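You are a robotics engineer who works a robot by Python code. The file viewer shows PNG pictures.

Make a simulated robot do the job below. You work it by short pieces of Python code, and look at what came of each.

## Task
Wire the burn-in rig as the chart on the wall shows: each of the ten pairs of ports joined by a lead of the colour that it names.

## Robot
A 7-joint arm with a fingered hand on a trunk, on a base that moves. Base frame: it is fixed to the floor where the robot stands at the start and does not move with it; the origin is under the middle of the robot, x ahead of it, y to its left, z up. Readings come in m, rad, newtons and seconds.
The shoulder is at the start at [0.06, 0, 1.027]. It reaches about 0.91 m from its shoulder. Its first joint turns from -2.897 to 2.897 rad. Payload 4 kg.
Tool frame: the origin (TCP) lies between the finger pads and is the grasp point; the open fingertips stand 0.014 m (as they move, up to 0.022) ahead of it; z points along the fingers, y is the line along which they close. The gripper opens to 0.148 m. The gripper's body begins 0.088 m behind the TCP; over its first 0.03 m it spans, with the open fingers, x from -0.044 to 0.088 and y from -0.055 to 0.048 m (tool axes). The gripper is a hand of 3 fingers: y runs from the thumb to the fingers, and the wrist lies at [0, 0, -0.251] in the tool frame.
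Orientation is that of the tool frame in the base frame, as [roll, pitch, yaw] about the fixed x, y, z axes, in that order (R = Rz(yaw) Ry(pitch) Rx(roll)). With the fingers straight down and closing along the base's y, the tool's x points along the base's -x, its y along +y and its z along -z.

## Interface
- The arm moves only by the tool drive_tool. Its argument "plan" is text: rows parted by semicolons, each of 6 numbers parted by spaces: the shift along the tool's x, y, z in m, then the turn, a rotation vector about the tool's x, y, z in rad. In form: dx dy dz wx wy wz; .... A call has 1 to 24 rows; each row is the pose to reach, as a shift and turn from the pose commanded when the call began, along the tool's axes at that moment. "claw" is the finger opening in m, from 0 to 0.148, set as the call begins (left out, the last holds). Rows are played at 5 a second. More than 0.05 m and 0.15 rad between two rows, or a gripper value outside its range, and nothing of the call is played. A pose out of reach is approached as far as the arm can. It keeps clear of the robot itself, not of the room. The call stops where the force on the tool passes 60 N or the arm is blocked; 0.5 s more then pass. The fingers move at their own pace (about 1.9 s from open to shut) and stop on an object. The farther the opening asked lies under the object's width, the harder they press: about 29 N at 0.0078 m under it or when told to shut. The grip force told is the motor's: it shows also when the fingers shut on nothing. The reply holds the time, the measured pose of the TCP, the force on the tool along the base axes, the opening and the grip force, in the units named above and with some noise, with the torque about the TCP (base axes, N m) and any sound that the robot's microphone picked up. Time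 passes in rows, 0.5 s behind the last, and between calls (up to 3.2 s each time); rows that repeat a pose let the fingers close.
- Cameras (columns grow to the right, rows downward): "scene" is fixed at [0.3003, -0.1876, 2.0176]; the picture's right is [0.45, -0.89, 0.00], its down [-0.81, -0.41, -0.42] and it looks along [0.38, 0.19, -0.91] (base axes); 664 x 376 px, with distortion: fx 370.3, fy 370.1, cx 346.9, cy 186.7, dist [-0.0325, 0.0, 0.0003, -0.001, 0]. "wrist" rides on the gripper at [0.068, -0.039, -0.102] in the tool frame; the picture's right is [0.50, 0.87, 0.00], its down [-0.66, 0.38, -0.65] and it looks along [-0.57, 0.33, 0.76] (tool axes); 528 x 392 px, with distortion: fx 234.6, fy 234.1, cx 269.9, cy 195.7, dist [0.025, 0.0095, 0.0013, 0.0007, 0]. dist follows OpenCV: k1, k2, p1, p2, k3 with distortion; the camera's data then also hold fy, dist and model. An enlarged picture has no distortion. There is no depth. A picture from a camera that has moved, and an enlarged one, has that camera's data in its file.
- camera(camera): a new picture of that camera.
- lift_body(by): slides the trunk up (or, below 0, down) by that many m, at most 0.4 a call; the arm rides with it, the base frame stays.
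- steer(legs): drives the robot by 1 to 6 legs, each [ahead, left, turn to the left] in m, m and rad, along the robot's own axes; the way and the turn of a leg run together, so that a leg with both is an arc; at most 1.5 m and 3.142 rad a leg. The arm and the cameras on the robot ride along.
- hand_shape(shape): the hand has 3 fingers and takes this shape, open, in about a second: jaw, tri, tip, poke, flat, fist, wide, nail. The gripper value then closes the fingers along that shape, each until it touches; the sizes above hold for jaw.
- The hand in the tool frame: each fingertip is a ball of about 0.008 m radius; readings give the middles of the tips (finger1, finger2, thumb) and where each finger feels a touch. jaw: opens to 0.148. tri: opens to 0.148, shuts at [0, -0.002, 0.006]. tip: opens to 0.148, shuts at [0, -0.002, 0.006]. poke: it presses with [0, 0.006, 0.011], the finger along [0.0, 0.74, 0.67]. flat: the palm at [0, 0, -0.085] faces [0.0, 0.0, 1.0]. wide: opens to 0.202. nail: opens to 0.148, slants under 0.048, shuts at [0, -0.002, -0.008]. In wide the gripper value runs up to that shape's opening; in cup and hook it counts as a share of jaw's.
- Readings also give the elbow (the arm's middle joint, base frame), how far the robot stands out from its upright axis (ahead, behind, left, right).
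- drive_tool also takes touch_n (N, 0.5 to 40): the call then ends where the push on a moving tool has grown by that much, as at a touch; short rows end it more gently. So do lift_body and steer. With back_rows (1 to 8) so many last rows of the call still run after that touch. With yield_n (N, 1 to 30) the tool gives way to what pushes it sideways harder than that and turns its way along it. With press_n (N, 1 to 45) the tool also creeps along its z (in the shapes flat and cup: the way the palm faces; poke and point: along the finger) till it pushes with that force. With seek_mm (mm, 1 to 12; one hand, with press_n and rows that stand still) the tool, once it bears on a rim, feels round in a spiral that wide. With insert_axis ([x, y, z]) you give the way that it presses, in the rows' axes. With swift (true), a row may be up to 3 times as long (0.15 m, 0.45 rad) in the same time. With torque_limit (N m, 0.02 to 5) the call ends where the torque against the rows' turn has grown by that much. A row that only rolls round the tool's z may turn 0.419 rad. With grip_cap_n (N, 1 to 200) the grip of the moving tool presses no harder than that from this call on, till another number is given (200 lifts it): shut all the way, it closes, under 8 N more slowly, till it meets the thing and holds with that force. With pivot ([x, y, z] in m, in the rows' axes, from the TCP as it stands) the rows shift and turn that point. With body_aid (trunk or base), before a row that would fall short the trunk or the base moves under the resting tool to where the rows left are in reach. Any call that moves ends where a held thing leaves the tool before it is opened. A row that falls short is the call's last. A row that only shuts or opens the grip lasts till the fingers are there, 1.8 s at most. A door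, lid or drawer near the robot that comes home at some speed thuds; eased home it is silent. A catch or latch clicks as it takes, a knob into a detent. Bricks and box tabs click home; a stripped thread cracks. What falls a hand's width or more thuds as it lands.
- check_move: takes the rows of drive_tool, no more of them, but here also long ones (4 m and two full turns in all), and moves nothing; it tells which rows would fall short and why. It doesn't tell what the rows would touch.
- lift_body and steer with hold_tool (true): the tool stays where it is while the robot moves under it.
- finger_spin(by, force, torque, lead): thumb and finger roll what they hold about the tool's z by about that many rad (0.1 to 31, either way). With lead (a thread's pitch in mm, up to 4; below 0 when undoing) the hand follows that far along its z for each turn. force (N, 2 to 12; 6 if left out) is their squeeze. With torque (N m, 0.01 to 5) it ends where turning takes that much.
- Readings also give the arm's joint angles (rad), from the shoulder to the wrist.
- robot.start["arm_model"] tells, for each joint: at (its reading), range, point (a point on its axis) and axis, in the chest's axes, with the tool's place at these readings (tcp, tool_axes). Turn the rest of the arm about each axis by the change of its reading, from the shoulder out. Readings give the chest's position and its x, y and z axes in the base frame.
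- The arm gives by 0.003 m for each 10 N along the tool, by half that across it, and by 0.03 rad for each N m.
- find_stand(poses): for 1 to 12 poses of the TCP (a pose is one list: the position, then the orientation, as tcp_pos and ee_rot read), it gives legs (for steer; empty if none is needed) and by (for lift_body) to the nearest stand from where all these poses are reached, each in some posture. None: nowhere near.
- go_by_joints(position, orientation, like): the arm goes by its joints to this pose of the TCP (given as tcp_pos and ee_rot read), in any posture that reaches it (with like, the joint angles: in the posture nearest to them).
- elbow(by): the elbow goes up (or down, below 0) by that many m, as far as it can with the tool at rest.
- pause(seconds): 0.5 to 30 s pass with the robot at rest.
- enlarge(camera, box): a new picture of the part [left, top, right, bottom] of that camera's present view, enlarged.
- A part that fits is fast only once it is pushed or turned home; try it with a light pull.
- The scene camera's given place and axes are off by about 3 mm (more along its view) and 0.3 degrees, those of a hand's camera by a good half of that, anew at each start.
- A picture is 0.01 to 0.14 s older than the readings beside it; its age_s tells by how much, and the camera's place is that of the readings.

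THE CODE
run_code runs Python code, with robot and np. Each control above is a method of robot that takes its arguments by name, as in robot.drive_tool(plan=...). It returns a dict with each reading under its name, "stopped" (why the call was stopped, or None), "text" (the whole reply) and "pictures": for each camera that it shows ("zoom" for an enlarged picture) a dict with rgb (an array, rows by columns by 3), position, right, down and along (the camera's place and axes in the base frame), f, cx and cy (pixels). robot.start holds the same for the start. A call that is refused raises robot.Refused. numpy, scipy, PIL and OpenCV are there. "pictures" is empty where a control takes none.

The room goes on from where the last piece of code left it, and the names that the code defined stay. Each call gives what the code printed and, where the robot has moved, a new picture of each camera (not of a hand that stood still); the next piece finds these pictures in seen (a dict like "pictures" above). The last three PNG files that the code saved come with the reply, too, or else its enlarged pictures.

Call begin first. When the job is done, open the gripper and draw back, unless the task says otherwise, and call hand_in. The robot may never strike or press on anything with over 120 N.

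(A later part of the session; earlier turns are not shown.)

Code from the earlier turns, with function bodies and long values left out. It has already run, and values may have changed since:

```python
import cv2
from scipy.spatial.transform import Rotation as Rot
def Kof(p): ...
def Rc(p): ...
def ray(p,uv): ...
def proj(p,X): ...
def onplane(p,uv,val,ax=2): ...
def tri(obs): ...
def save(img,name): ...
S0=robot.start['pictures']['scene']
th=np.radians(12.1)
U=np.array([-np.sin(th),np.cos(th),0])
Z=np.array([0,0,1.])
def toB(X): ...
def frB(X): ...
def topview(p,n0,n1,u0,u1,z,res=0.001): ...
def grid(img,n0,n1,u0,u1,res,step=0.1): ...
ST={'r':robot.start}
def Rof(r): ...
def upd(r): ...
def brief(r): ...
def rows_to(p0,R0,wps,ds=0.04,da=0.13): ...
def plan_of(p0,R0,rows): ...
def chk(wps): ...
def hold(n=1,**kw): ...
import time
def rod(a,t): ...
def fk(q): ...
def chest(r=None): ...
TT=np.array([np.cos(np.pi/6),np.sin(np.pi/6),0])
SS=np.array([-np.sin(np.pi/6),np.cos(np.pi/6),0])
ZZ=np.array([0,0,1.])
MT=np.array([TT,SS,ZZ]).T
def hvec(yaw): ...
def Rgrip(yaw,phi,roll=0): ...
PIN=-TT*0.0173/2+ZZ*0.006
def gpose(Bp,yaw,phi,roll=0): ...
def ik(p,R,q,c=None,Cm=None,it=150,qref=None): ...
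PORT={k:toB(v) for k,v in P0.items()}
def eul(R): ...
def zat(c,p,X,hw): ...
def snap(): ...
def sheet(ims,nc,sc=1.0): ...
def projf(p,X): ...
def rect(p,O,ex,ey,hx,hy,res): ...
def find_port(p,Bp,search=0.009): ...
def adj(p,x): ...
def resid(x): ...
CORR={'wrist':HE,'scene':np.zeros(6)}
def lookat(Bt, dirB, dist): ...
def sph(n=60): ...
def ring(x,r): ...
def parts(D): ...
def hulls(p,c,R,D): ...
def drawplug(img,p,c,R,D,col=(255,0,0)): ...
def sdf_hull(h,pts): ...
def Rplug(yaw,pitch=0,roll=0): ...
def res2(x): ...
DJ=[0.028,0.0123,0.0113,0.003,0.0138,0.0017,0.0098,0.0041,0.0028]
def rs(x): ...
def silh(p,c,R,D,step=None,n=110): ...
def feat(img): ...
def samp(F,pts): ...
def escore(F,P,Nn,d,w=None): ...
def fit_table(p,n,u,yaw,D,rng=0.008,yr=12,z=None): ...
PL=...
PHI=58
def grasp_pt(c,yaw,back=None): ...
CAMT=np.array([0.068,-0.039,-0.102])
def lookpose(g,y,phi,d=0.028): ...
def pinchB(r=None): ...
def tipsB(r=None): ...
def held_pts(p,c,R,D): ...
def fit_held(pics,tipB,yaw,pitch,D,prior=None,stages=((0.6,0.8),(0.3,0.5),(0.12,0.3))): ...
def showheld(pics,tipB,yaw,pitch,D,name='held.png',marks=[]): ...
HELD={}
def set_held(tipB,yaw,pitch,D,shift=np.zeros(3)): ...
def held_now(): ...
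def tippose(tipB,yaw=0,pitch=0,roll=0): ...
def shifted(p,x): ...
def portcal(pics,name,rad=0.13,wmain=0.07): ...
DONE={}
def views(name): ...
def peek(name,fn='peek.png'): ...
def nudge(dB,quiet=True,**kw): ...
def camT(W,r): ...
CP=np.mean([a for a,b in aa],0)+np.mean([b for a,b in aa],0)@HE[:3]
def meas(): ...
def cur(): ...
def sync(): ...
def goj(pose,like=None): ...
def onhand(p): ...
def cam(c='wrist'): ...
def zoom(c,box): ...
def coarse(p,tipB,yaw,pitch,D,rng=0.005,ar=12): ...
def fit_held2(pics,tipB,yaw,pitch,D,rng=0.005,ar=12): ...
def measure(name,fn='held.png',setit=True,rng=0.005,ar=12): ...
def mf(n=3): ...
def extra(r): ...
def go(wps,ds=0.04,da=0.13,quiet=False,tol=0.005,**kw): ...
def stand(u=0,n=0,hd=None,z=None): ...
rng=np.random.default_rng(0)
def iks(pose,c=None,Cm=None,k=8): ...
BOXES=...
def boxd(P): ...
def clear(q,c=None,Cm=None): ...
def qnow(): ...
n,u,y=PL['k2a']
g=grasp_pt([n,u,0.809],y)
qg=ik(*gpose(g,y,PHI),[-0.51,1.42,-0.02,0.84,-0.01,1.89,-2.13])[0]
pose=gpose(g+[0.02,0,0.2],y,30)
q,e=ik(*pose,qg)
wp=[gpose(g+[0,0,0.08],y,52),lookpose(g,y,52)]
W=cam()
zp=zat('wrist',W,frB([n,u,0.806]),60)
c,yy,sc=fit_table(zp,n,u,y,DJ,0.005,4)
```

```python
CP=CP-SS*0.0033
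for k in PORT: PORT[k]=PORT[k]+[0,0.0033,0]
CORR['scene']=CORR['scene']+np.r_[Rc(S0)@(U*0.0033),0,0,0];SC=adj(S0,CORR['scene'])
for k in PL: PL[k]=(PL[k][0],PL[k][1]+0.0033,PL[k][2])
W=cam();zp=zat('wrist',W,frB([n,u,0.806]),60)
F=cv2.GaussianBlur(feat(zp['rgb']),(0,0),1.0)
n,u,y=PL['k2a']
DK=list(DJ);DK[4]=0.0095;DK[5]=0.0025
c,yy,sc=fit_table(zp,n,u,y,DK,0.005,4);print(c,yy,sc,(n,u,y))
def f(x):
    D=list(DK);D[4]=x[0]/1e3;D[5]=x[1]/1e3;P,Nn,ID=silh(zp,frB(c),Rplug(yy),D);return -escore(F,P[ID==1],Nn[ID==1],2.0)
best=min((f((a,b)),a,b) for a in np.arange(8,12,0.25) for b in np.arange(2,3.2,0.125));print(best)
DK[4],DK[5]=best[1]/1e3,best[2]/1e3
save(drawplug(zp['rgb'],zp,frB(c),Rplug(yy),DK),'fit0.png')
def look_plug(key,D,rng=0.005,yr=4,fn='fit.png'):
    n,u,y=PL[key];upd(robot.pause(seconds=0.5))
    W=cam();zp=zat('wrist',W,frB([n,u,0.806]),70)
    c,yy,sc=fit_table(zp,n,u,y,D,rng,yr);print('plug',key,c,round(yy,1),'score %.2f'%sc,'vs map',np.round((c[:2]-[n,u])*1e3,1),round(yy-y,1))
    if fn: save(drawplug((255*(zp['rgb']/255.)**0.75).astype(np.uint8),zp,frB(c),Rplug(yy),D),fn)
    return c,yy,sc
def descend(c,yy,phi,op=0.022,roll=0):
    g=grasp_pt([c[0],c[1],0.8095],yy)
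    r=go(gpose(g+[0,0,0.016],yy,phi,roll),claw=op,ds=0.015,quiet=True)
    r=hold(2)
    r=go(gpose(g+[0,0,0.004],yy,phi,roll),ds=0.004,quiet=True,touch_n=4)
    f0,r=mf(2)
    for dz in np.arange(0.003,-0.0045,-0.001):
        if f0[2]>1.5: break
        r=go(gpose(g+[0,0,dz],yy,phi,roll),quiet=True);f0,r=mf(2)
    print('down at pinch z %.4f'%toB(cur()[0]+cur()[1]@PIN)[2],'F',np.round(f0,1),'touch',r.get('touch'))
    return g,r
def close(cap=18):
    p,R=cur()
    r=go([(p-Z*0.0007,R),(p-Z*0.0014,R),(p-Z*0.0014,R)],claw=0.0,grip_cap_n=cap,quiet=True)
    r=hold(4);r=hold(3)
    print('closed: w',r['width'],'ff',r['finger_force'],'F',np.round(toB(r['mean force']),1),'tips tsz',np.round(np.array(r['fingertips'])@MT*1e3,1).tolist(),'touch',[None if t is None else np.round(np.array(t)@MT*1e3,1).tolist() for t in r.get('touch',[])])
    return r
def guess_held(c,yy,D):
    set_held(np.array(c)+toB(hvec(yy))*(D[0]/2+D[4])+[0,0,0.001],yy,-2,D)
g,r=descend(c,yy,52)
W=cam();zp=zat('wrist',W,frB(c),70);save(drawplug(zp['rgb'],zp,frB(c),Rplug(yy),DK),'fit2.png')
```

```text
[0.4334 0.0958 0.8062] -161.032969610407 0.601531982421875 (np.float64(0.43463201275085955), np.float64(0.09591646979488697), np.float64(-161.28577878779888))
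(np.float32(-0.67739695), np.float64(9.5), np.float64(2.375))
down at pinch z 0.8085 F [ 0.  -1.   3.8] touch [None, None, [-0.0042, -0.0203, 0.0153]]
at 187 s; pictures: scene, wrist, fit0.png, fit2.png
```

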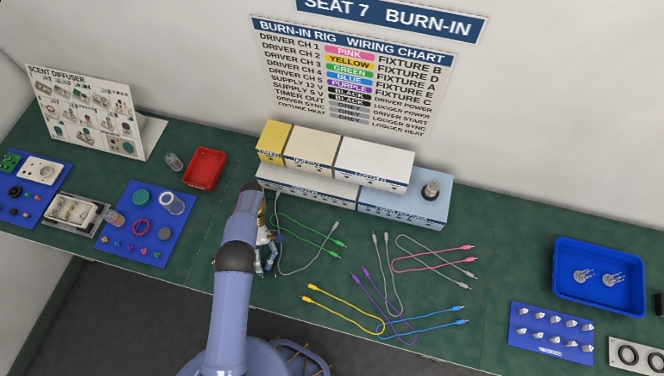

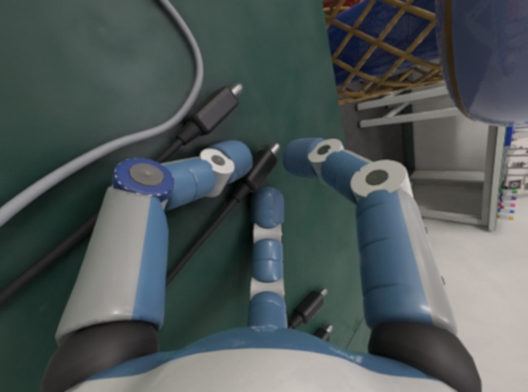

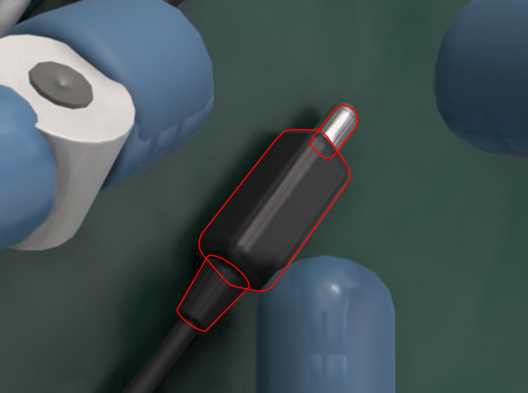

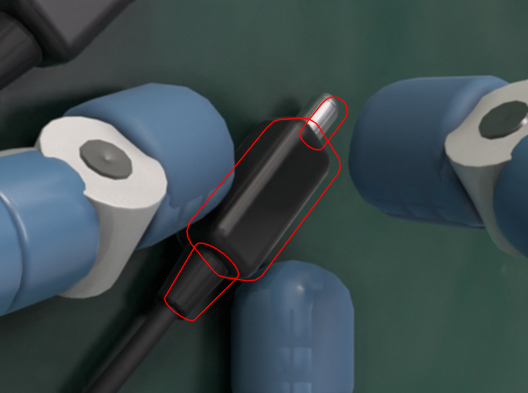

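```python
r=close()
guess_held(c,yy,DK)
r=nudge([0,0,0.03],ds=0.006,quiet=False)
r=hold(2);print(r['fingertips'],r.get('touch'))
def carry_wps(goal,qgoal,zc,nseg=12,via=None):
    # orientation follows a straight line in joint space, the pinch point a line at height zc
    c0,Cm=chest();p0,R0=cur();q0=qnow();a=toB(p0+R0@PIN);b=toB(goal[0]+goal[1]@PIN);wps=[]
    E0=Rot.from_matrix(R0@(Cm@fk(q0)[1]).T).as_rotvec()
    wps.append((frB([a[0],a[1],zc])-R0@PIN,R0))
    for i in range(1,nseg+1):
        s=i/nseg;R=Rot.from_rotvec(E0*(1-s)).as_matrix()@Cm@fk(q0+(qgoal-q0)*s)[1]
        if i==nseg:R=goal[1]
        x=a+(b-a)*s if via is None else (1-s)**2*a+2*s*(1-s)*np.array([via[0],via[1],0])+s*s*b
        wps.append((frB([x[0],x[1],zc])-R@PIN,R))
    return wps
def sim(wps,show=True):
    q=qnow();worst=1
    for p,R in wps:
        q,e=ik(p,R,q,it=35);cl=clear(q);worst=min(worst,min(cl.values()))
        if show:
            a=toB(R@HELD['ax']) if HELD else toB(R[:,2]);print(np.round(toB(p+R@PIN),3),'yaw %.0f pitch %.0f'%(np.degrees(np.arctan2(a[1],a[0])),np.degrees(np.arcsin(a[2]))),np.round(q,2),round(e,4),min(cl.values()))
    return worst
name='DPOWER'
goal=tippose(PORT[name]+[-0.05,0,0])
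qg=ik(*goal,[-0.45,1.0,0.1,1.9,0.4,-0.9,0.8])[0];print(qg)
wps=carry_wps(goal,qg,0.90)+[goal]
sim(wps);chk(wps)
```

```text
closed: w 0.008 ff 17.7 F [-0.2 -0.4  5. ] tips tsz [[3.5, 0.3, 3.1], [-5.0, 12.2, 6.2], [-5.0, -9.8, 5.2]] touch [[1.3, 1.1, 12.4], [-4.7, 7.5, 4.7], [-5.8, -5.4, 4.9]]
held: tip(t,s,z) [10.1671 -0.     30.0035] ax [0.5878 0.     0.809 ] phi 54.0
t=191 B [0.4392 0.0982 0.8473] F [ 0.2  0.1 -1.3] w 0.0073 ff 13.0 stop: None
[[0.0018, 0.0007, 0.0028], [-0.0109, 0.008, 0.0059], [0.0005, -0.0123, 0.0048]] [[-0.0008, -0.0002, 0.0094], [-0.008, 0.0026, 0.0064], [-0.0016, -0.0069, 0.0049]]
[-0.6399  0.9265  0.0357  1.9181  0.6098 -0.699   0.8091]
[0.44  0.098 0.9  ] yaw -161 pitch -2 [-0.41  1.11  0.18  1.14 -0.14  1.82 -2.03] 0.0 0.115
[0.457 0.104 0.9  ] yaw -171 pitch -11 [-0.41  1.02  0.14  1.21 -0.07  1.67 -1.84] 0.0 0.135
[0.473 0.111 0.9  ] yaw 177 pitch -20 [-0.41  0.94  0.09  1.29  0.    1.51 -1.64] 0.0 0.149
[0.49  0.117 0.9  ] yaw 163 pitch -29 [-0.42  0.87  0.05  1.38  0.08  1.35 -1.44] 0.0 0.156
[0.506 0.124 0.9  ] yaw 146 pitch -36 [-0.42  0.8   0.01  1.47  0.17  1.18 -1.24] 0.0 0.161
[0.523 0.13  0.9  ] yaw 126 pitch -40 [-0.44  0.74 -0.03  1.57  0.26  1.   -1.03] 0.0 0.164
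[0.539 0.137 0.9  ] yaw 103 pitch -42 [-0.46  0.69 -0.07  1.67  0.36  0.81 -0.83] 0.0 0.164
[0.556 0.143 0.9  ] yaw 81 pitch -39 [-0.49  0.65 -0.09  1.76  0.47  0.61 -0.64] 0.0 0.163
[0.572 0.149 0.9  ] yaw 61 pitch -34 [-0.52  0.62 -0.1   1.85  0.61  0.39 -0.47] 0.0 0.159
[0.589 0.156 0.9  ] yaw 43 pitch -27 [-0.52  0.61 -0.04  1.92  0.79  0.15 -0.34] 0.0 0.154
[0.605 0.162 0.9  ] yaw 27 pitch -18 [-0.34  0.64  0.24  1.97  0.91 -0.18 -0.24] 0.0 0.146
[0.622 0.169 0.9  ] yaw 13 pitch -9 [-0.22  0.73  0.46  1.99  0.84 -0.52  0.04] 0.0 0.137
[0.638 0.175 0.9  ] yaw -0 pitch -0 [-0.25  0.83  0.52  1.97  0.78 -0.81  0.35] 0.0 0.124
[0.638 0.175 0.833] yaw -0 pitch -0 [-0.29  1.    0.46  1.92  0.65 -0.88  0.46] 0.0 0.058
would fall short: row 12 (row 12: the arm is stretched; short by 0.014 m and 4.259 rad; another posture of the arm reaches the last pose; with body_aid the robot looks for a place from which the rows are in reach)
fingertips at the last pose, as now bent (base frame): [[0.592, 0.306, 0.844], [0.592, 0.293, 0.836], [0.586, 0.315, 0.836]]
at 192 s; pictures: scene, wrist
```

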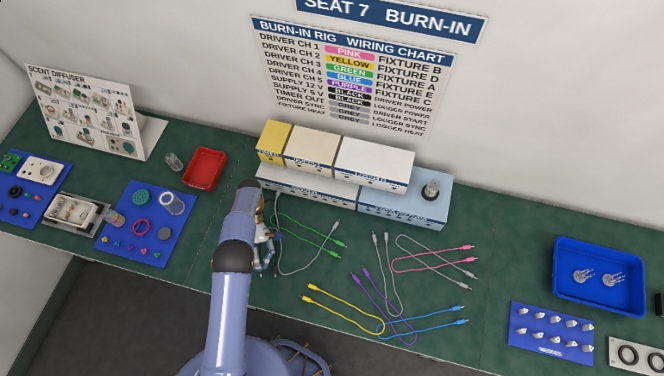

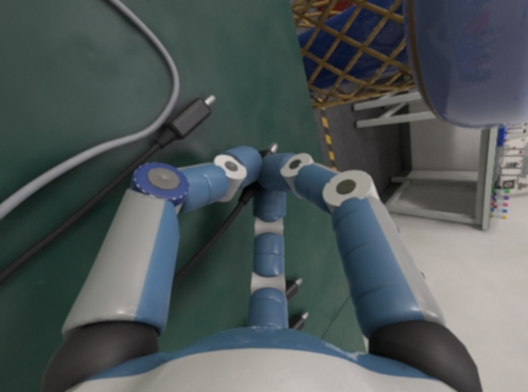

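```python
def plan_of(p0,R0,rows):
    out=[];prev=np.zeros(3)
    for p,R in rows:
        v=Rot.from_matrix(R0.T@R).as_rotvec();a=np.linalg.norm(v)
        if a>1e-6:
            v2=v*(a-2*np.pi)/a
            if np.linalg.norm(v2-prev)<np.linalg.norm(v-prev): v=v2
        prev=v;out.append(' '.join('%.5f'%x for x in np.r_[R0.T@(p-p0),v]))
    return '; '.join(out)
def chk(wps,quiet=False):
    p0,R0=cur();r=robot.check_move(plan=plan_of(p0,R0,wps));t=r['text'].split('\n')[0]
    if not quiet: print(t)
    return t.startswith('every row')
ok=chk(wps)
if ok:
    for i in range(0,len(wps),5):
        r=go(wps[i:i+5],ds=0.02,da=0.08);print(np.round(qnow(),2),r.get('touch') is not None)
        if r['stopped']:break
    res=measure(name,rng=0.007,ar=15)
```

```text
every row is in reach
t=196 B [0.5021 0.1283 0.9091] F [ 0.8  0.3 -0.7] w 0.0077 ff 12.6 stop: None
[-0.41  0.8   0.03  1.47  0.15  1.18 -1.22] True
t=201 B [0.5918 0.1608 0.9103] F [-0.6  0.   0. ] w 0.0087 ff 12.1 stop: None
[-0.52  0.61 -0.04  1.92  0.78  0.15 -0.33] True
t=205 B [0.6387 0.1742 0.8441] F [ 0.1  0.2 -1.2] w 0.0073 ff 12.8 stop: None
[-0.27  1.01  0.48  1.92  0.65 -0.9   0.45] True
wrist shift [-0.14  0.16 -0.3 ] ['DPOWER'] scene shift [-0.03  0.2  -0.21] ['DPOWER', 'DSYNC']
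tip-port mm [-50.45   0.53  -7.44] yaw 0.9 pitch -4.2 [0.56 0.28 0.7  0.25] moved in hand [-0.32  0.37 -7.14]
held: tip(t,s,z) [ 4.2047 -0.3661 33.9458] ax [ 0.5271 -0.0151  0.8497] phi 58.2
at 206 s; pictures: scene, wrist, held.png
```

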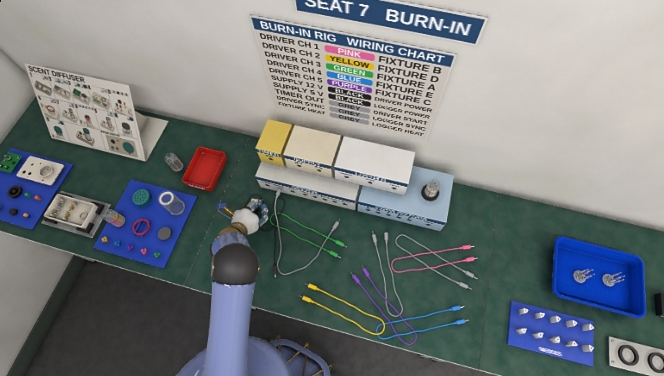

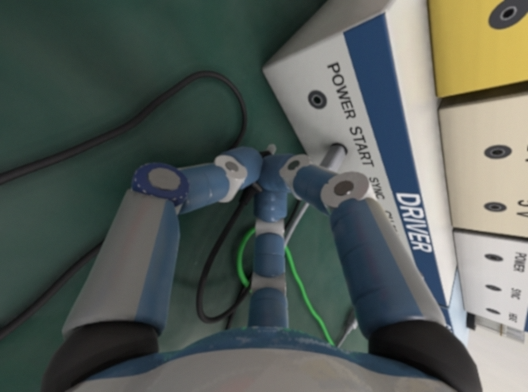

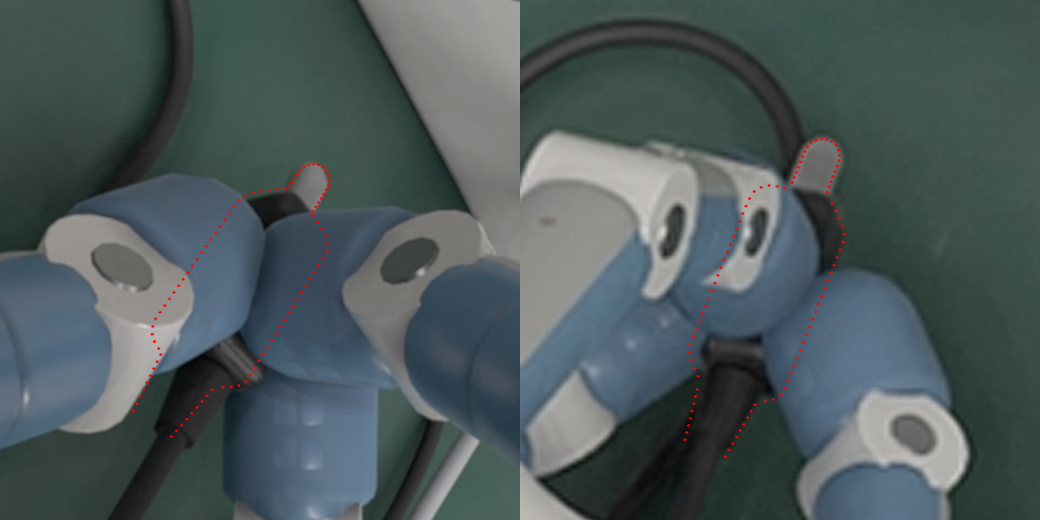

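```python
def held_score(pics,Fb,mm,tipB,yaw,pitch,D,dd,det=False):
    R=Rplug(yaw,pitch);c=frB(tipB)-R[:,0]*(D[0]/2+D[4]);s=[]
    for p,F,m in zip(pics,Fb,mm):
        P,Nn,ID=held_pts(p,c,R,D)
        for j,w in ((1,1.0),(2,0.6)):
            s.append(w*escore(F,P[ID==j],Nn[ID==j],max(dd*m,1.0)) if (ID==j).any() else 0)
    return s if det else sum(s)
def fit_held3(pics,tipB,yaw,pitch,D,rng=0.005,ar=12):
    res=fit_held2(pics,tipB,yaw,pitch,D,rng,ar)
    mm=[p['f']/((frB(tipB)-p['position'])@p['along'])*0.001 for p in pics]
    Fb=[cv2.GaussianBlur(feat(p['rgb']),(0,0),max(0.3*m,0.6)) for p,m in zip(pics,mm)]
    piv=res[0]-toB(Rplug(res[1],res[2])[:,0])*0.003;cand=[]
    for dy in np.arange(-8,8.1,2):
        for dp in np.arange(-20,12.1,2):
            y,pi=res[1]+dy,res[2]+dp;t=piv+toB(Rplug(y,pi)[:,0])*0.003
            cand.append((held_score(pics,Fb,mm,t,y,pi,D,0.5),t,y,pi))
    b=max(cand,key=lambda a:a[0])
    if abs(b[2]-res[1])+abs(b[3]-res[2])>0.1:
        r2=fit_held(pics,b[1],b[2],b[3],D,None,((0.3,0.5),(0.12,0.3)))
        if r2[3].sum()>res[3].sum(): res=r2
    return res
def measure(name,fn='held.png',setit=True,rng=0.005,ar=12,fresh=True):
    zp,zq,xw=views(name) if fresh else ST['v'][:3];tb,y,pi=held_now();D=HELD['D']
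    res=fit_held3([zp,zq],tb+toB(xw),y,pi,D,rng,ar)
    print('tip-port mm',np.round((res[0]-PORT[name])*1e3,2),'yaw %.1f pitch %.1f'%res[1:3],res[3],'moved in hand',np.round((res[0]-tb-toB(xw))*1e3,2))
    showheld([zp,zq],*res[:3],D,fn,[PORT[name]])
    if setit: set_held(*res[:3],D,xw)
    return res
t0=time.time();res=measure(name,fresh=False);print(time.time()-t0)
```

```text
tip-port mm [-50.33   0.7   -7.74] yaw 2.9 pitch -8.4 [0.59 0.42 0.73 0.29] moved in hand [ 0.12  0.17 -0.3 ]
held: tip(t,s,z) [ 4.0308 -0.5407 34.2199] ax [ 0.4632 -0.0505  0.8848] phi 62.4
3.946058988571167
at 206 s; pictures: held.png
```

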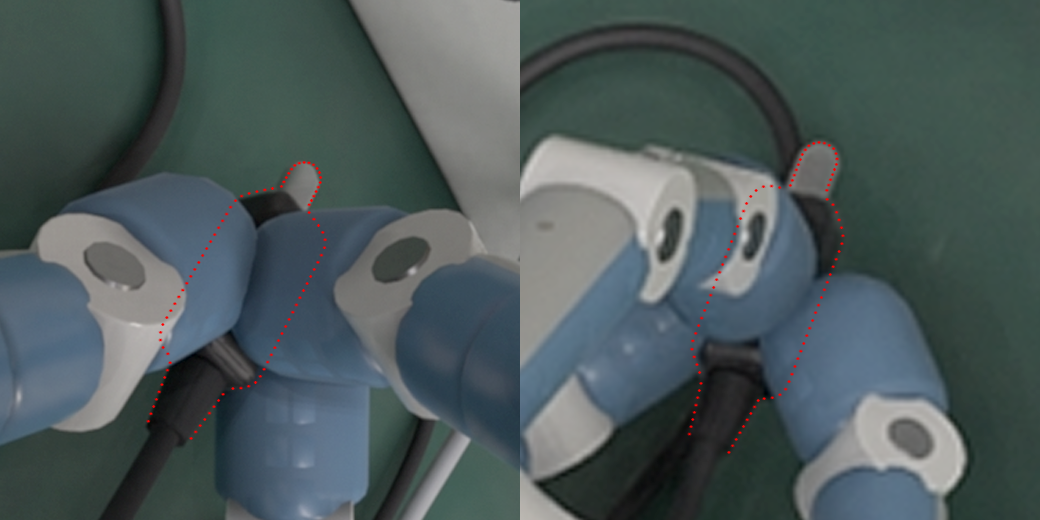

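```python
def aim(name,dn,**kw):
    return tippose(PORT[name]+[dn,0,0]-toB(ST['v'][2]),**kw)
r=go(aim(name,-0.045),ds=0.01,da=0.05)
res=measure(name,rng=0.003,ar=6)
def lineup(name,**kw):
    r=go(aim(name,-0.012,**kw),ds=0.01,da=0.05,quiet=True)
    r=go(aim(name,-0.005,**kw),ds=0.003,quiet=True)
    for i in range(3):
        e,y,pi=peek(name)
        if np.hypot(e[1],e[2])<0.0004: break
        nudge([-0.002,0,0]);nudge([0.002,-e[1],-e[2]])
    return e
e=lineup(name)
```

```text
t=207 B [0.6421 0.177  0.8476] F [-0.4 -0.4  0. ] w 0.008 ff 12.7 stop: None
wrist shift [-0.07  0.86 -0.77] ['DPOWER'] scene shift [ 0.13  0.14 -0.1 ] ['DPOWER', 'DSYNC']
tip-port mm [-44.72   0.8   -1.  ] yaw 0.7 pitch -0.1 [0.63 0.44 0.7  0.3 ] moved in hand [ 0.21  0.1  -0.53]
held: tip(t,s,z) [ 3.6605 -0.6495 34.6504] ax [ 0.4612 -0.0632  0.885 ] phi 62.5
wrist shift [ 1.52  0.23 -1.39] ['OUT', 'DPOWER'] scene shift [0.1  0.01 0.25] ['OUT', 'DPOWER', 'DSYNC']
tip-port mm [-3.41 -0.63 -0.62] yaw -0.0 pitch -0.0
wrist shift [ 0.48  0.51 -1.43] ['OUT', 'DPOWER'] scene shift [ 0.09 -0.01  0.23] ['OUT', 'DPOWER', 'DSYNC']
tip-port mm [-4.45  0.28 -0.04] yaw -0.0 pitch -0.0
at 212 s; pictures: scene, wrist, held.png, peek.png
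```

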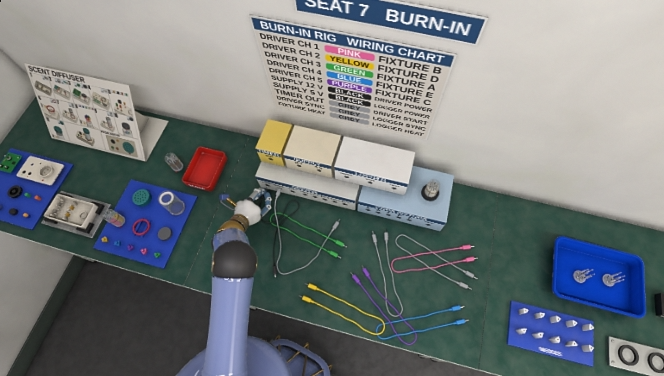

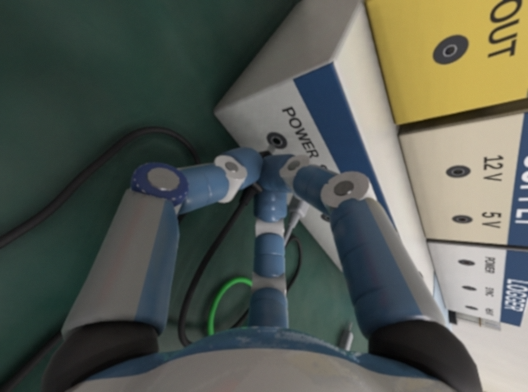

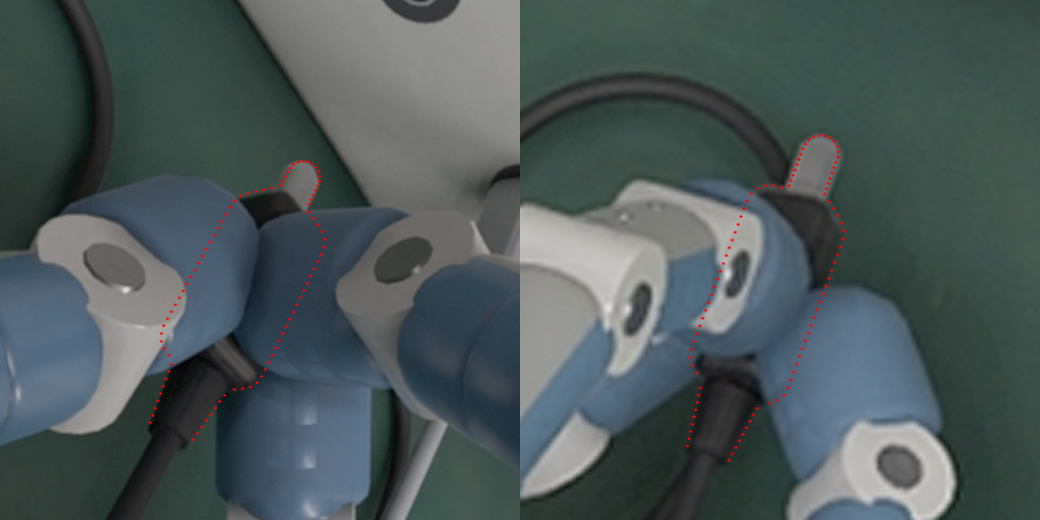

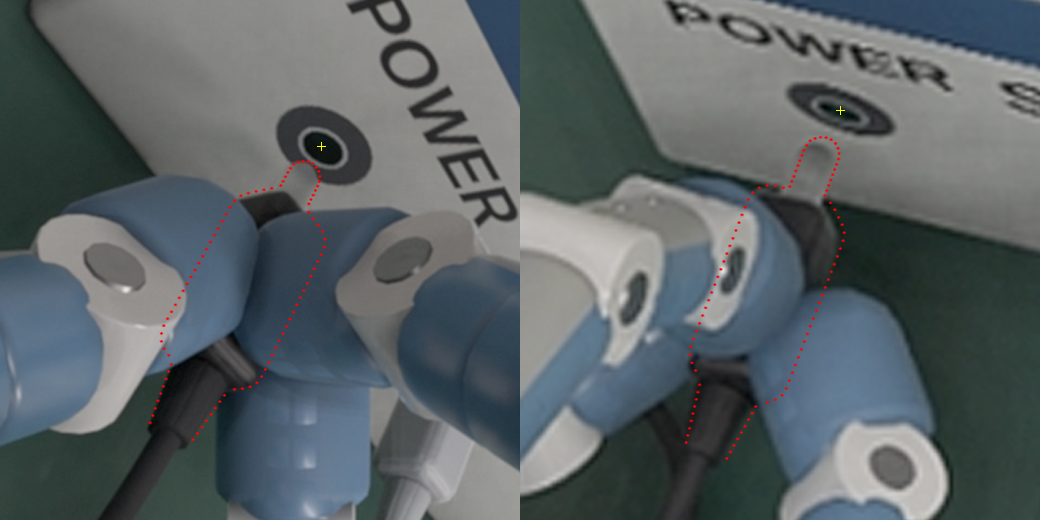

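```python
def push(name,fmax=17,early=5.5):
    x0=toB(ST['v'][2]);D=HELD['D'];log=[];snap=False
    dep=lambda:(held_now()[0]+x0-PORT[name])[0]
    if dep()<-0.002: nudge([-0.001-dep(),0,0],ds=0.001)
    for i in range(24):
        r1=nudge([0.0015,0,0],ds=0.001,tol=0.02);f,r=mf(2);d=dep()
        log.append('%.1f:%.1f/%.1f/%.1f'%(d*1e3,-f[0],f[1],f[2]))
        if any('snap' in l or 'click' in l for l in extra(r1)+extra(r)): snap=True;break
        if r1['stopped']: print(r1['stopped']);break
        if -f[0]>fmax or (-f[0]>early and d<0.0055) or d>D[4]+0.011 or np.hypot(f[1],f[2])>7: break
    print(' '.join(log));print('SNAP' if snap else 'NO SNAP','ff',r['finger_force'])
    return snap,f
def release(name,key,side=0.015):
    nudge([0.001,0,0],tol=0.02);f,r=mf(2);print('seat force',np.round(f,1))
    nudge([-max(0,min(0.004,(-f[0]-2)*0.00035)),0,0],ds=0.002,tol=0.02)
    r=hold(1,claw=0.018);f,r=mf(3);print('open',np.round(f,1),r['width'],r.get('touch'))
    r=nudge([-0.004,0,0.015],ds=0.003)
    r=nudge([-0.03,side,0.022],ds=0.01,claw=0.04)
    DONE[name]=key;D=HELD['D'];HELD.clear()
    verify(name,D)
def verify(name,D,fn='in.png'):
    r=upd(robot.pause(seconds=0.5))
    W=cam();zp=zat('wrist',W,frB(PORT[name]-[0.014,0,0]),70);zq=zat('scene',SC,frB(PORT[name]),55)
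    showheld([zp,zq],PORT[name]+[D[4],0,0],0,0,D,fn)
snap,f=push(name)
if snap: release(name,'k2a')
else: peek(name)
```

```text
>> ['heard: snap']
0.5:0.2/-0.3/0.1 2.0:1.8/-0.5/0.1 3.5:2.1/-0.5/0.5 5.0:4.1/-0.9/0.9 6.5:5.0/-0.6/0.7 8.0:7.2/-0.8/0.5 9.5:7.9/-0.9/1.1 11.0:9.6/-0.7/1.2 12.5:11.5/-0.9/2.1 14.0:12.0/-1.0/1.6 15.5:10.1/-1.1/1.3
SNAP ff 18.2
seat force [-12.2  -1.4   1.8]
open [ 0.1 -0.2  0.1] 0.0188 None
at 240 s; pictures: scene, wrist, in.png
```

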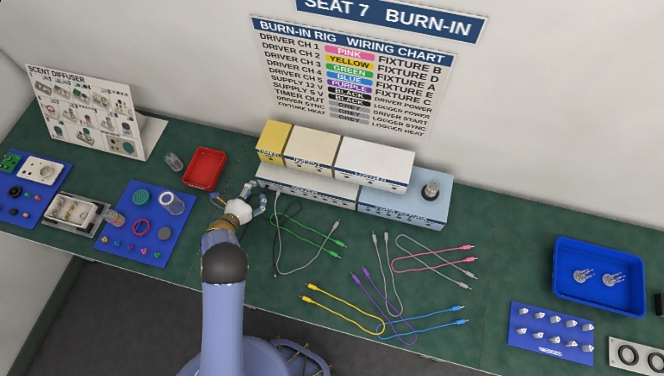

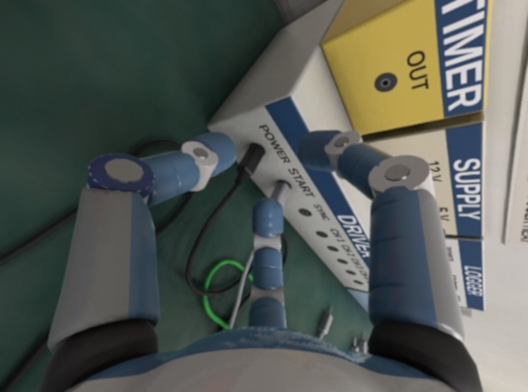

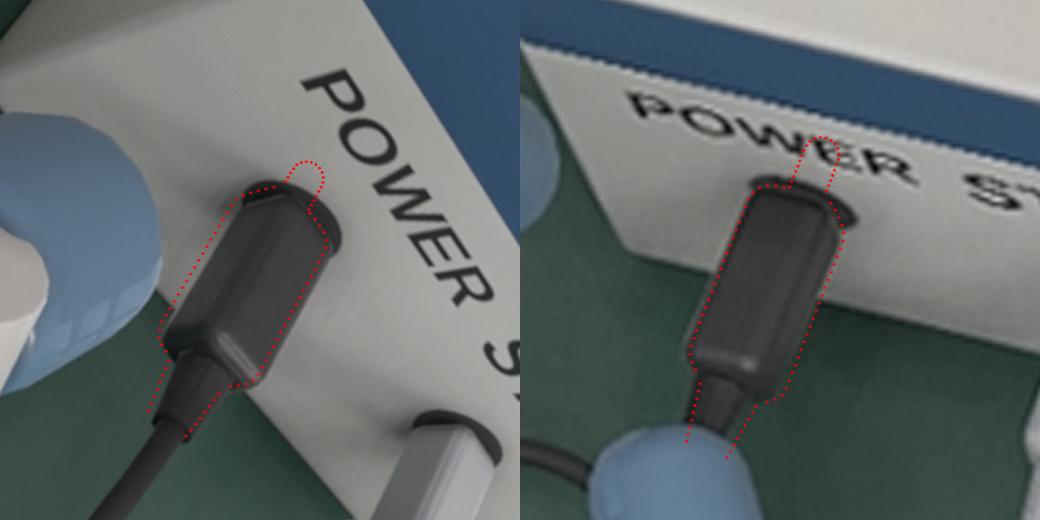

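```python
def overview(fn='top.png',box=[190,130,510,375]):
    z=zoom('scene',box);ST['ov']=z
    save(grid((255*(topview(z,0.28,0.82,-0.66,0.38,0.803)/255.)**0.85).astype(np.uint8),0.28,0.82,-0.66,0.38,0.001),fn);return z
def locate(key,D=None,guess=None,rng=0.006,yr=8):
    D=D or (DK if key[0]=='k' else DJ)
    n,u,y=guess or PL[key];z=zat('scene',SC,frB([n,u,0.806]),55)
    c,yy,sc=fit_table(z,n,u,y,D,rng,yr);print('scene',key,c,round(yy,1),round(sc,2));PL[key]=(c[0],c[1],yy);return z,c,yy,sc
def hover(key,phi=58,zc=0.90,qseed=None,op=0.034,run=True,roll=0):
    n,u,y=PL[key];g=grasp_pt([n,u,0.8095],y);goal=gpose(g+[0,0,0.06],y,phi,roll)
    qg,e=ik(*goal,qnow() if qseed is None else qseed);print('q goal',np.round(qg,2),e,clear(ik(*gpose(g,y,phi,roll),qg)[0]))
    wps=carry_wps(goal,qg,zc,8)+[goal,lookpose(g,y,phi)]
    w=sim(wps,False);ok=chk(wps);print('least clearance',w)
    if run and ok and e<1e-3 and w>0.015:
        r=go(wps,claw=op,ds=0.03,da=0.1);print(np.round(qnow(),2));return True
    return False
r=go(gpose([0.58,0.28,0.98],0,50))
overview()
z,c,yy,sc=locate('g1b')
if hover('g1b',zc=0.93,qseed=[0.11,1.03,0.3,2.02,0.31,-0.97,0.72]):
    c,yy,sc=look_plug('g1b',DJ)
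```

```text
t=242 B [0.5817 0.2799 0.9906] F [-0.6  0.  -0.3] w 0.0398 ff 0.2 stop: None
scene g1b [ 0.6453 -0.0956  0.8062] -17.2 0.86
q goal [-0.09  0.82  0.08  2.1   0.32 -0.81  0.9 ] 5.118077698416072e-06 {'wrist': 0.092, 'fore': 0.092, 'palm': 0.027, 'cam': 0.085}
every row is in reach
least clearance 0.047
t=247 B [ 0.6364 -0.0786  0.841 ] F [-0.1  0.1 -0.3] w 0.0337 ff 0.0 stop: None
[ 0.1   0.97  0.34  2.06  0.37 -0.96  0.68]
plug g1b [ 0.6441 -0.0933  0.8062] -17.8 score 0.82 vs map [-1.2  2.4] -0.6
at 248 s; pictures: scene, wrist, top.png, fit.png
```

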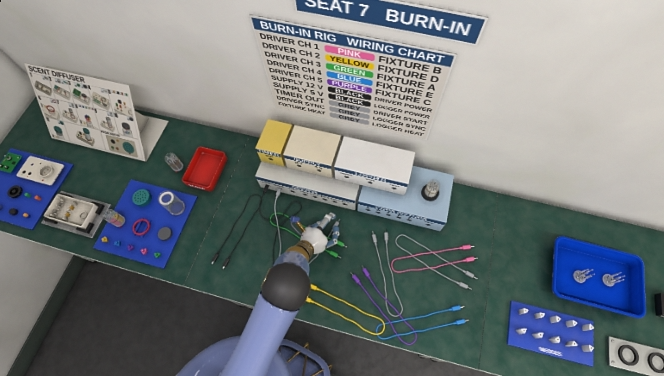

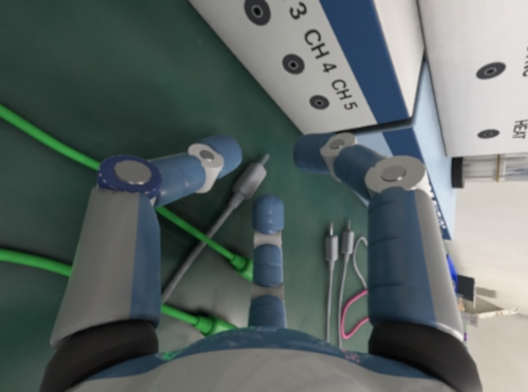

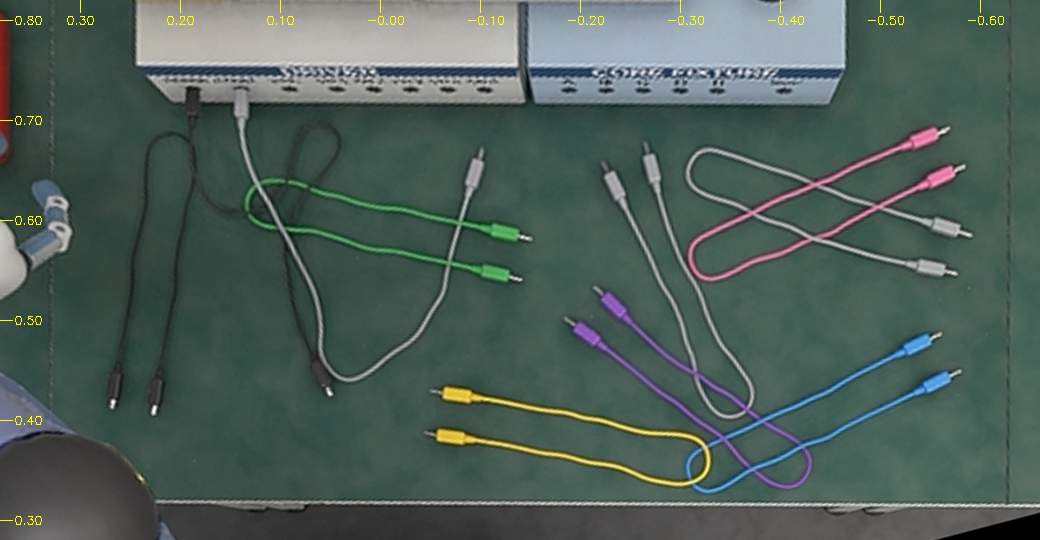

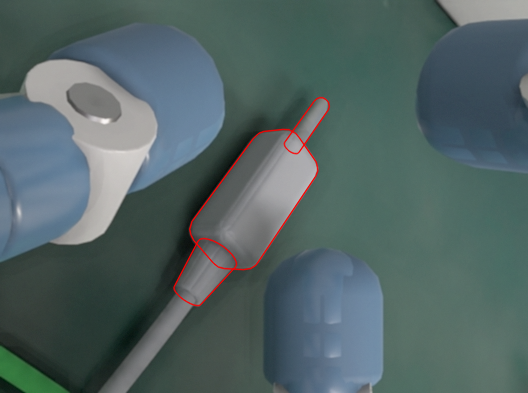

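```python
def guess_held(c,yy,D,phi):
    f=np.radians(63.5);ax=TT*np.cos(f)+ZZ*np.sin(f)
    HELD['ax']=ax;HELD['tip']=MT@np.array([0.0036,0.0005,0.0349])+ax*(D[4]-0.0095);HELD['D']=D
def pick(key,c,yy,phi=58,roll=0,cap=18):
    D=DK if key[0]=='k' else DJ
    g,r=descend(c,yy,phi,roll=roll)
    r=close(cap)
    guess_held(c,yy,D,phi)
    r=nudge([0,0,0.035],ds=0.006)
    r=hold(2);T=r.get('touch');print('lifted: w',r['width'],'ff',r['finger_force'],'touch',T and [None if t is None else np.round(np.array(t)@MT*1e3,1).tolist() for t in T])
    return r
r=pick('g1b',c,yy,51)
r=go(tippose(PORT['CH4']+[-0.05,0,0.003]),ds=0.01,da=0.06)
res=measure('CH4')
```

```text
down at pinch z 0.8095 F [0.4 0.2 2.3] touch [None, [-0.0428, 0.0172, -0.0206], None]
closed: w 0.007 ff 17.3 F [ 0.7 -0.6  3.1] tips tsz [[0.9, -0.2, 2.6], [-3.9, 11.5, 6.2], [-5.8, -9.8, 5.3]] touch [[-0.6, 0.9, 10.9], [-5.2, 7.8, 6.4], [-5.4, -5.0, 5.6]]
lifted: w 0.0062 ff 12.3 touch [[-2.7, 0.5, 9.4], [-4.9, 6.9, 5.6], [-5.4, -6.8, 6.1]]
t=262 B [ 0.6306 -0.0724  0.8502] F [ 0.4 -0.3  0.7] w 0.0069 ff 16.0 stop: None
wrist shift [0.48 0.15 0.41] ['CH4', 'CH5', 'CH3', 'LPOWER'] scene shift [-0.33  0.48  0.3 ] ['A', 'CH1', 'CH2', 'CH3', 'CH4', 'CH5']
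tip-port mm [-49.07   0.81   4.36] yaw 1.7 pitch 4.1 [0.69 0.36 0.71 0.35] moved in hand [0.46 0.67 0.95]
held: tip(t,s,z) [ 6.5718 -0.1659 38.7327] ax [ 0.5084 -0.0302  0.8606] phi 59.4
at 263 s; pictures: scene, wrist, held.png
```

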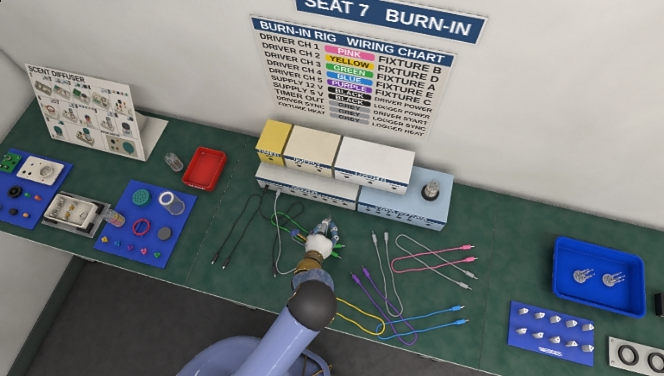

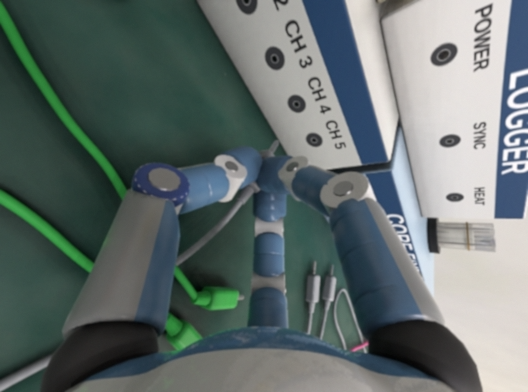

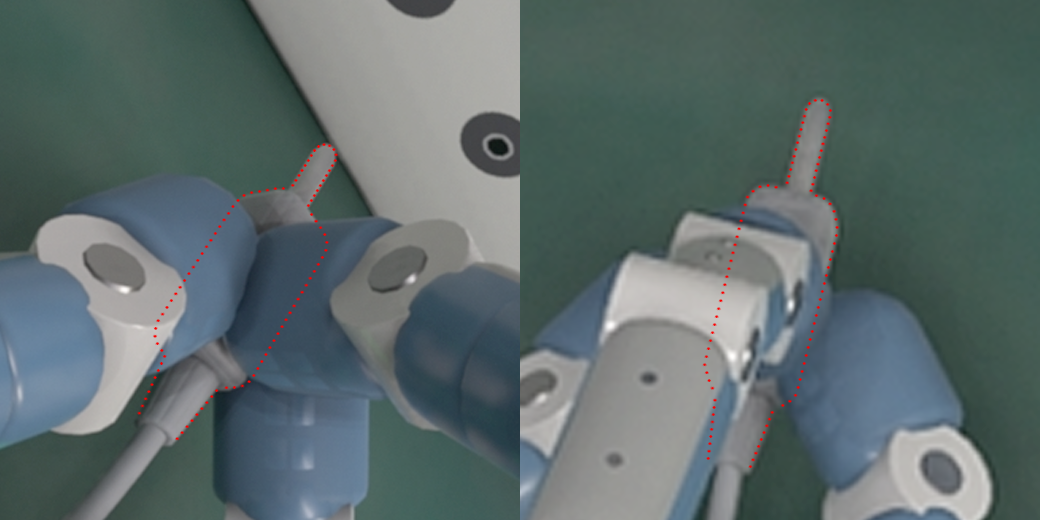

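```python
name='OUT'
wps=[tippose([0.65,-0.05,0.93]),tippose([0.67,PORT[name][1],0.93]),tippose(PORT[name]+[-0.03,0,0])]
sim(wps)
if chk(wps):
    r=go(wps,ds=0.02,da=0.06);print(np.round(qnow(),2))
    e,y,pi=peek(name,'held.png')
    e=lineup(name)
```

```text
[ 0.614 -0.049  0.934] yaw 0 pitch 0 [ 0.27  0.65  0.43  2.28  0.07 -0.77  0.73] 0.0 0.149
[0.634 0.167 0.934] yaw 0 pitch 0 [-0.31  0.74  0.45  2.05  0.75 -0.88  0.46] 0.0 0.149
[0.714 0.167 0.928] yaw 0 pitch 0 [-0.33  0.86  0.37  1.75  0.79 -0.71  0.34] 0.0 0.097
every row is in reach
>> ['stopped in row 21: the held thing left the tool; the commanded pose is now the measured one']
t=267 B [0.7017 0.1673 0.9399] F [ 1.1  0.5 -0.2] w 0.0002 ff 18.1 stop: stopped in row 21: the held thing left the tool; the commanded pose is now the measured one
[-0.29  0.86  0.44  1.8   0.78 -0.76  0.32]
wrist shift [-0.23  0.02 -0.35] ['OUT'] scene shift [ 0.82 -0.34  0.44] ['12V', 'OUT']
tip-port mm [-41.69   0.47   1.13] yaw -0.2 pitch 0.2
wrist shift [0.49 0.35 0.28] ['OUT'] scene shift [ 0.76 -0.23  0.34] ['12V', 'OUT']
tip-port mm [-4.28  0.33  0.63] yaw -0.0 pitch -0.0
wrist shift [-0.01 -0.28  0.18] ['OUT'] scene shift [ 0.75 -0.23  0.33] ['12V', 'OUT']
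tip-port mm [-4.78 -0.63 -0.1 ] yaw -0.0 pitch -0.0
wrist shift [0.34 0.2  0.22] ['OUT'] scene shift [ 0.75 -0.23  0.33] ['12V', 'OUT']
tip-port mm [-4.43  0.48  0.04] yaw -0.0 pitch -0.0
at 275 s; pictures: scene, wrist, held.png, peek.png
```

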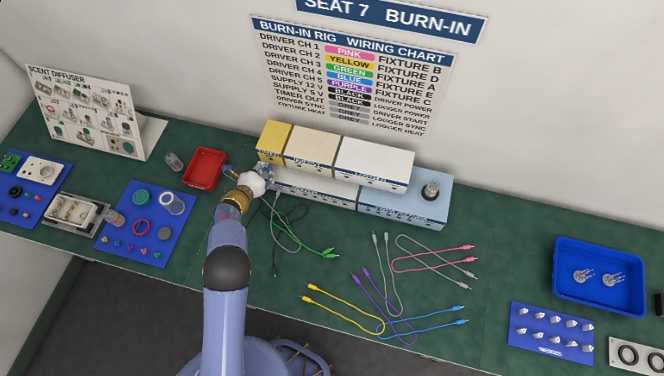

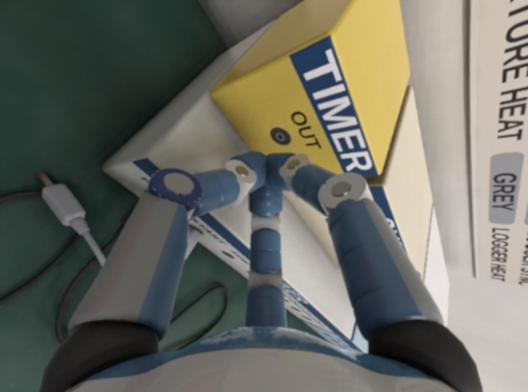

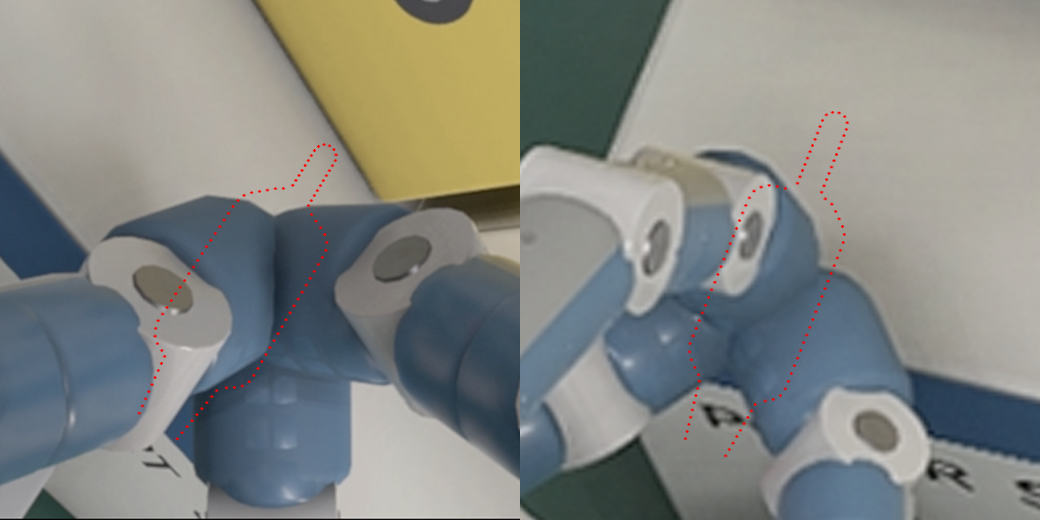

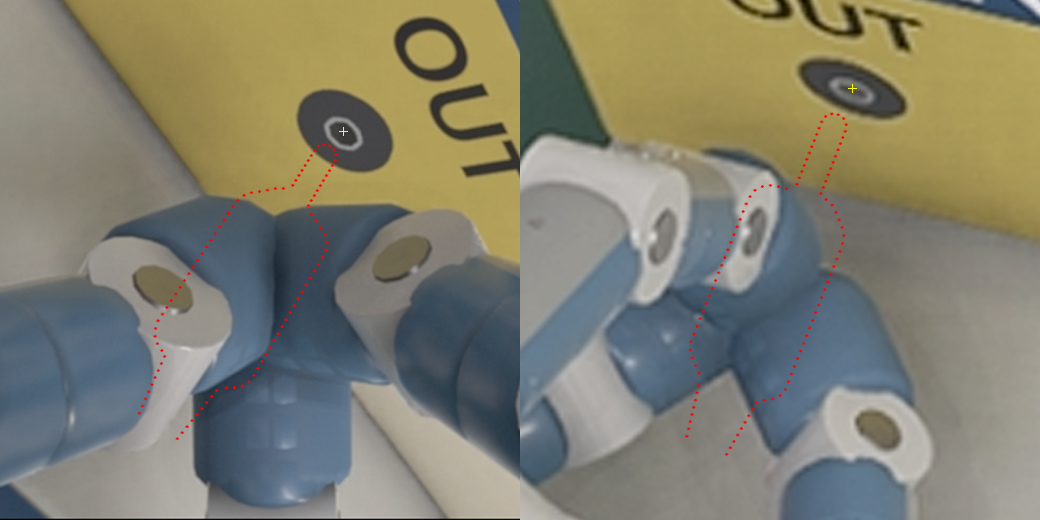

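```python
HELD.clear()
r=nudge([-0.06,0,0.03],ds=0.02,claw=0.04)
r=go(gpose([0.56,0.32,1.0],0,50))
overview()
z=zoom('scene',[235,180,355,270])
save((255*(z['rgb']/255.)**0.7).astype(np.uint8),'z.png')
```

```text
t=278 B [0.5606 0.3195 1.0092] F [ 0.3 -0.2 -0.4] w 0.0412 ff 0.1 stop: None
at 278 s; pictures: scene, wrist, top.png, z.png
```

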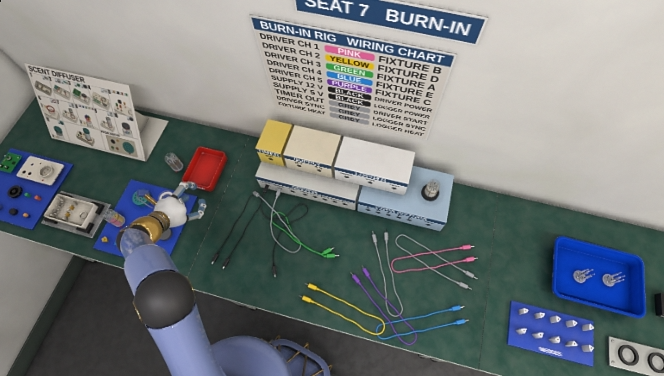

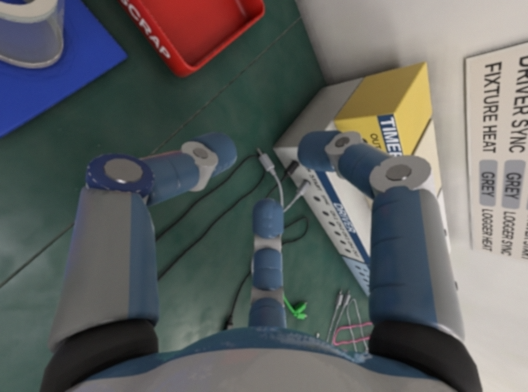

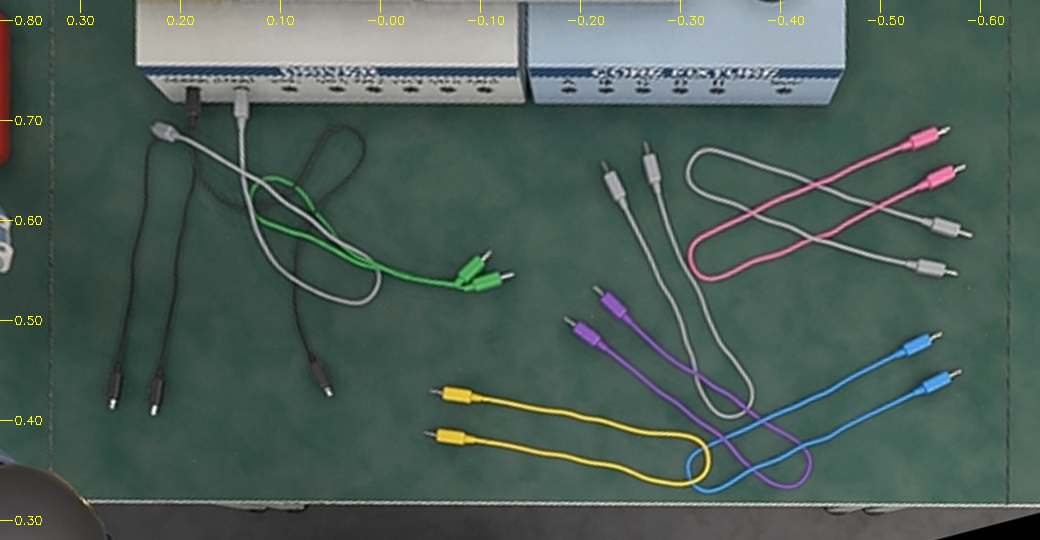

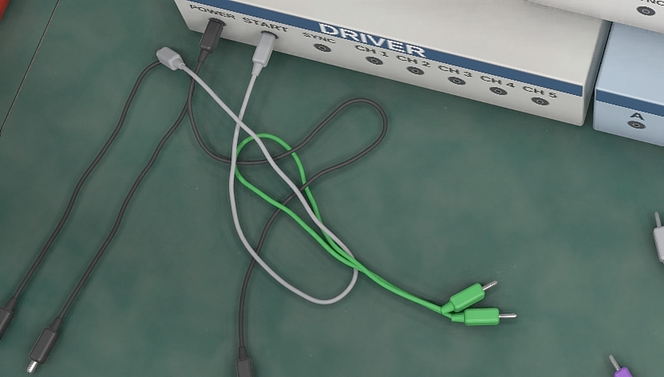

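```python
W=cam()
a=zat('wrist',W,frB([0.685,0.215,0.806]),44)
b=zat('scene',SC,frB([0.66,0.17,0.806]),55)
c_=zat('scene',SC,frB([0.56,-0.03,0.806]),55)
g_=lambda z:(255*(z['rgb']/255.)**0.7).astype(np.uint8)
save(g_(a),'a.png');save(g_(b),'b.png');save(g_(c_),'c.png')
```

```text
at 278 s; pictures: a.png, b.png, c.png
```

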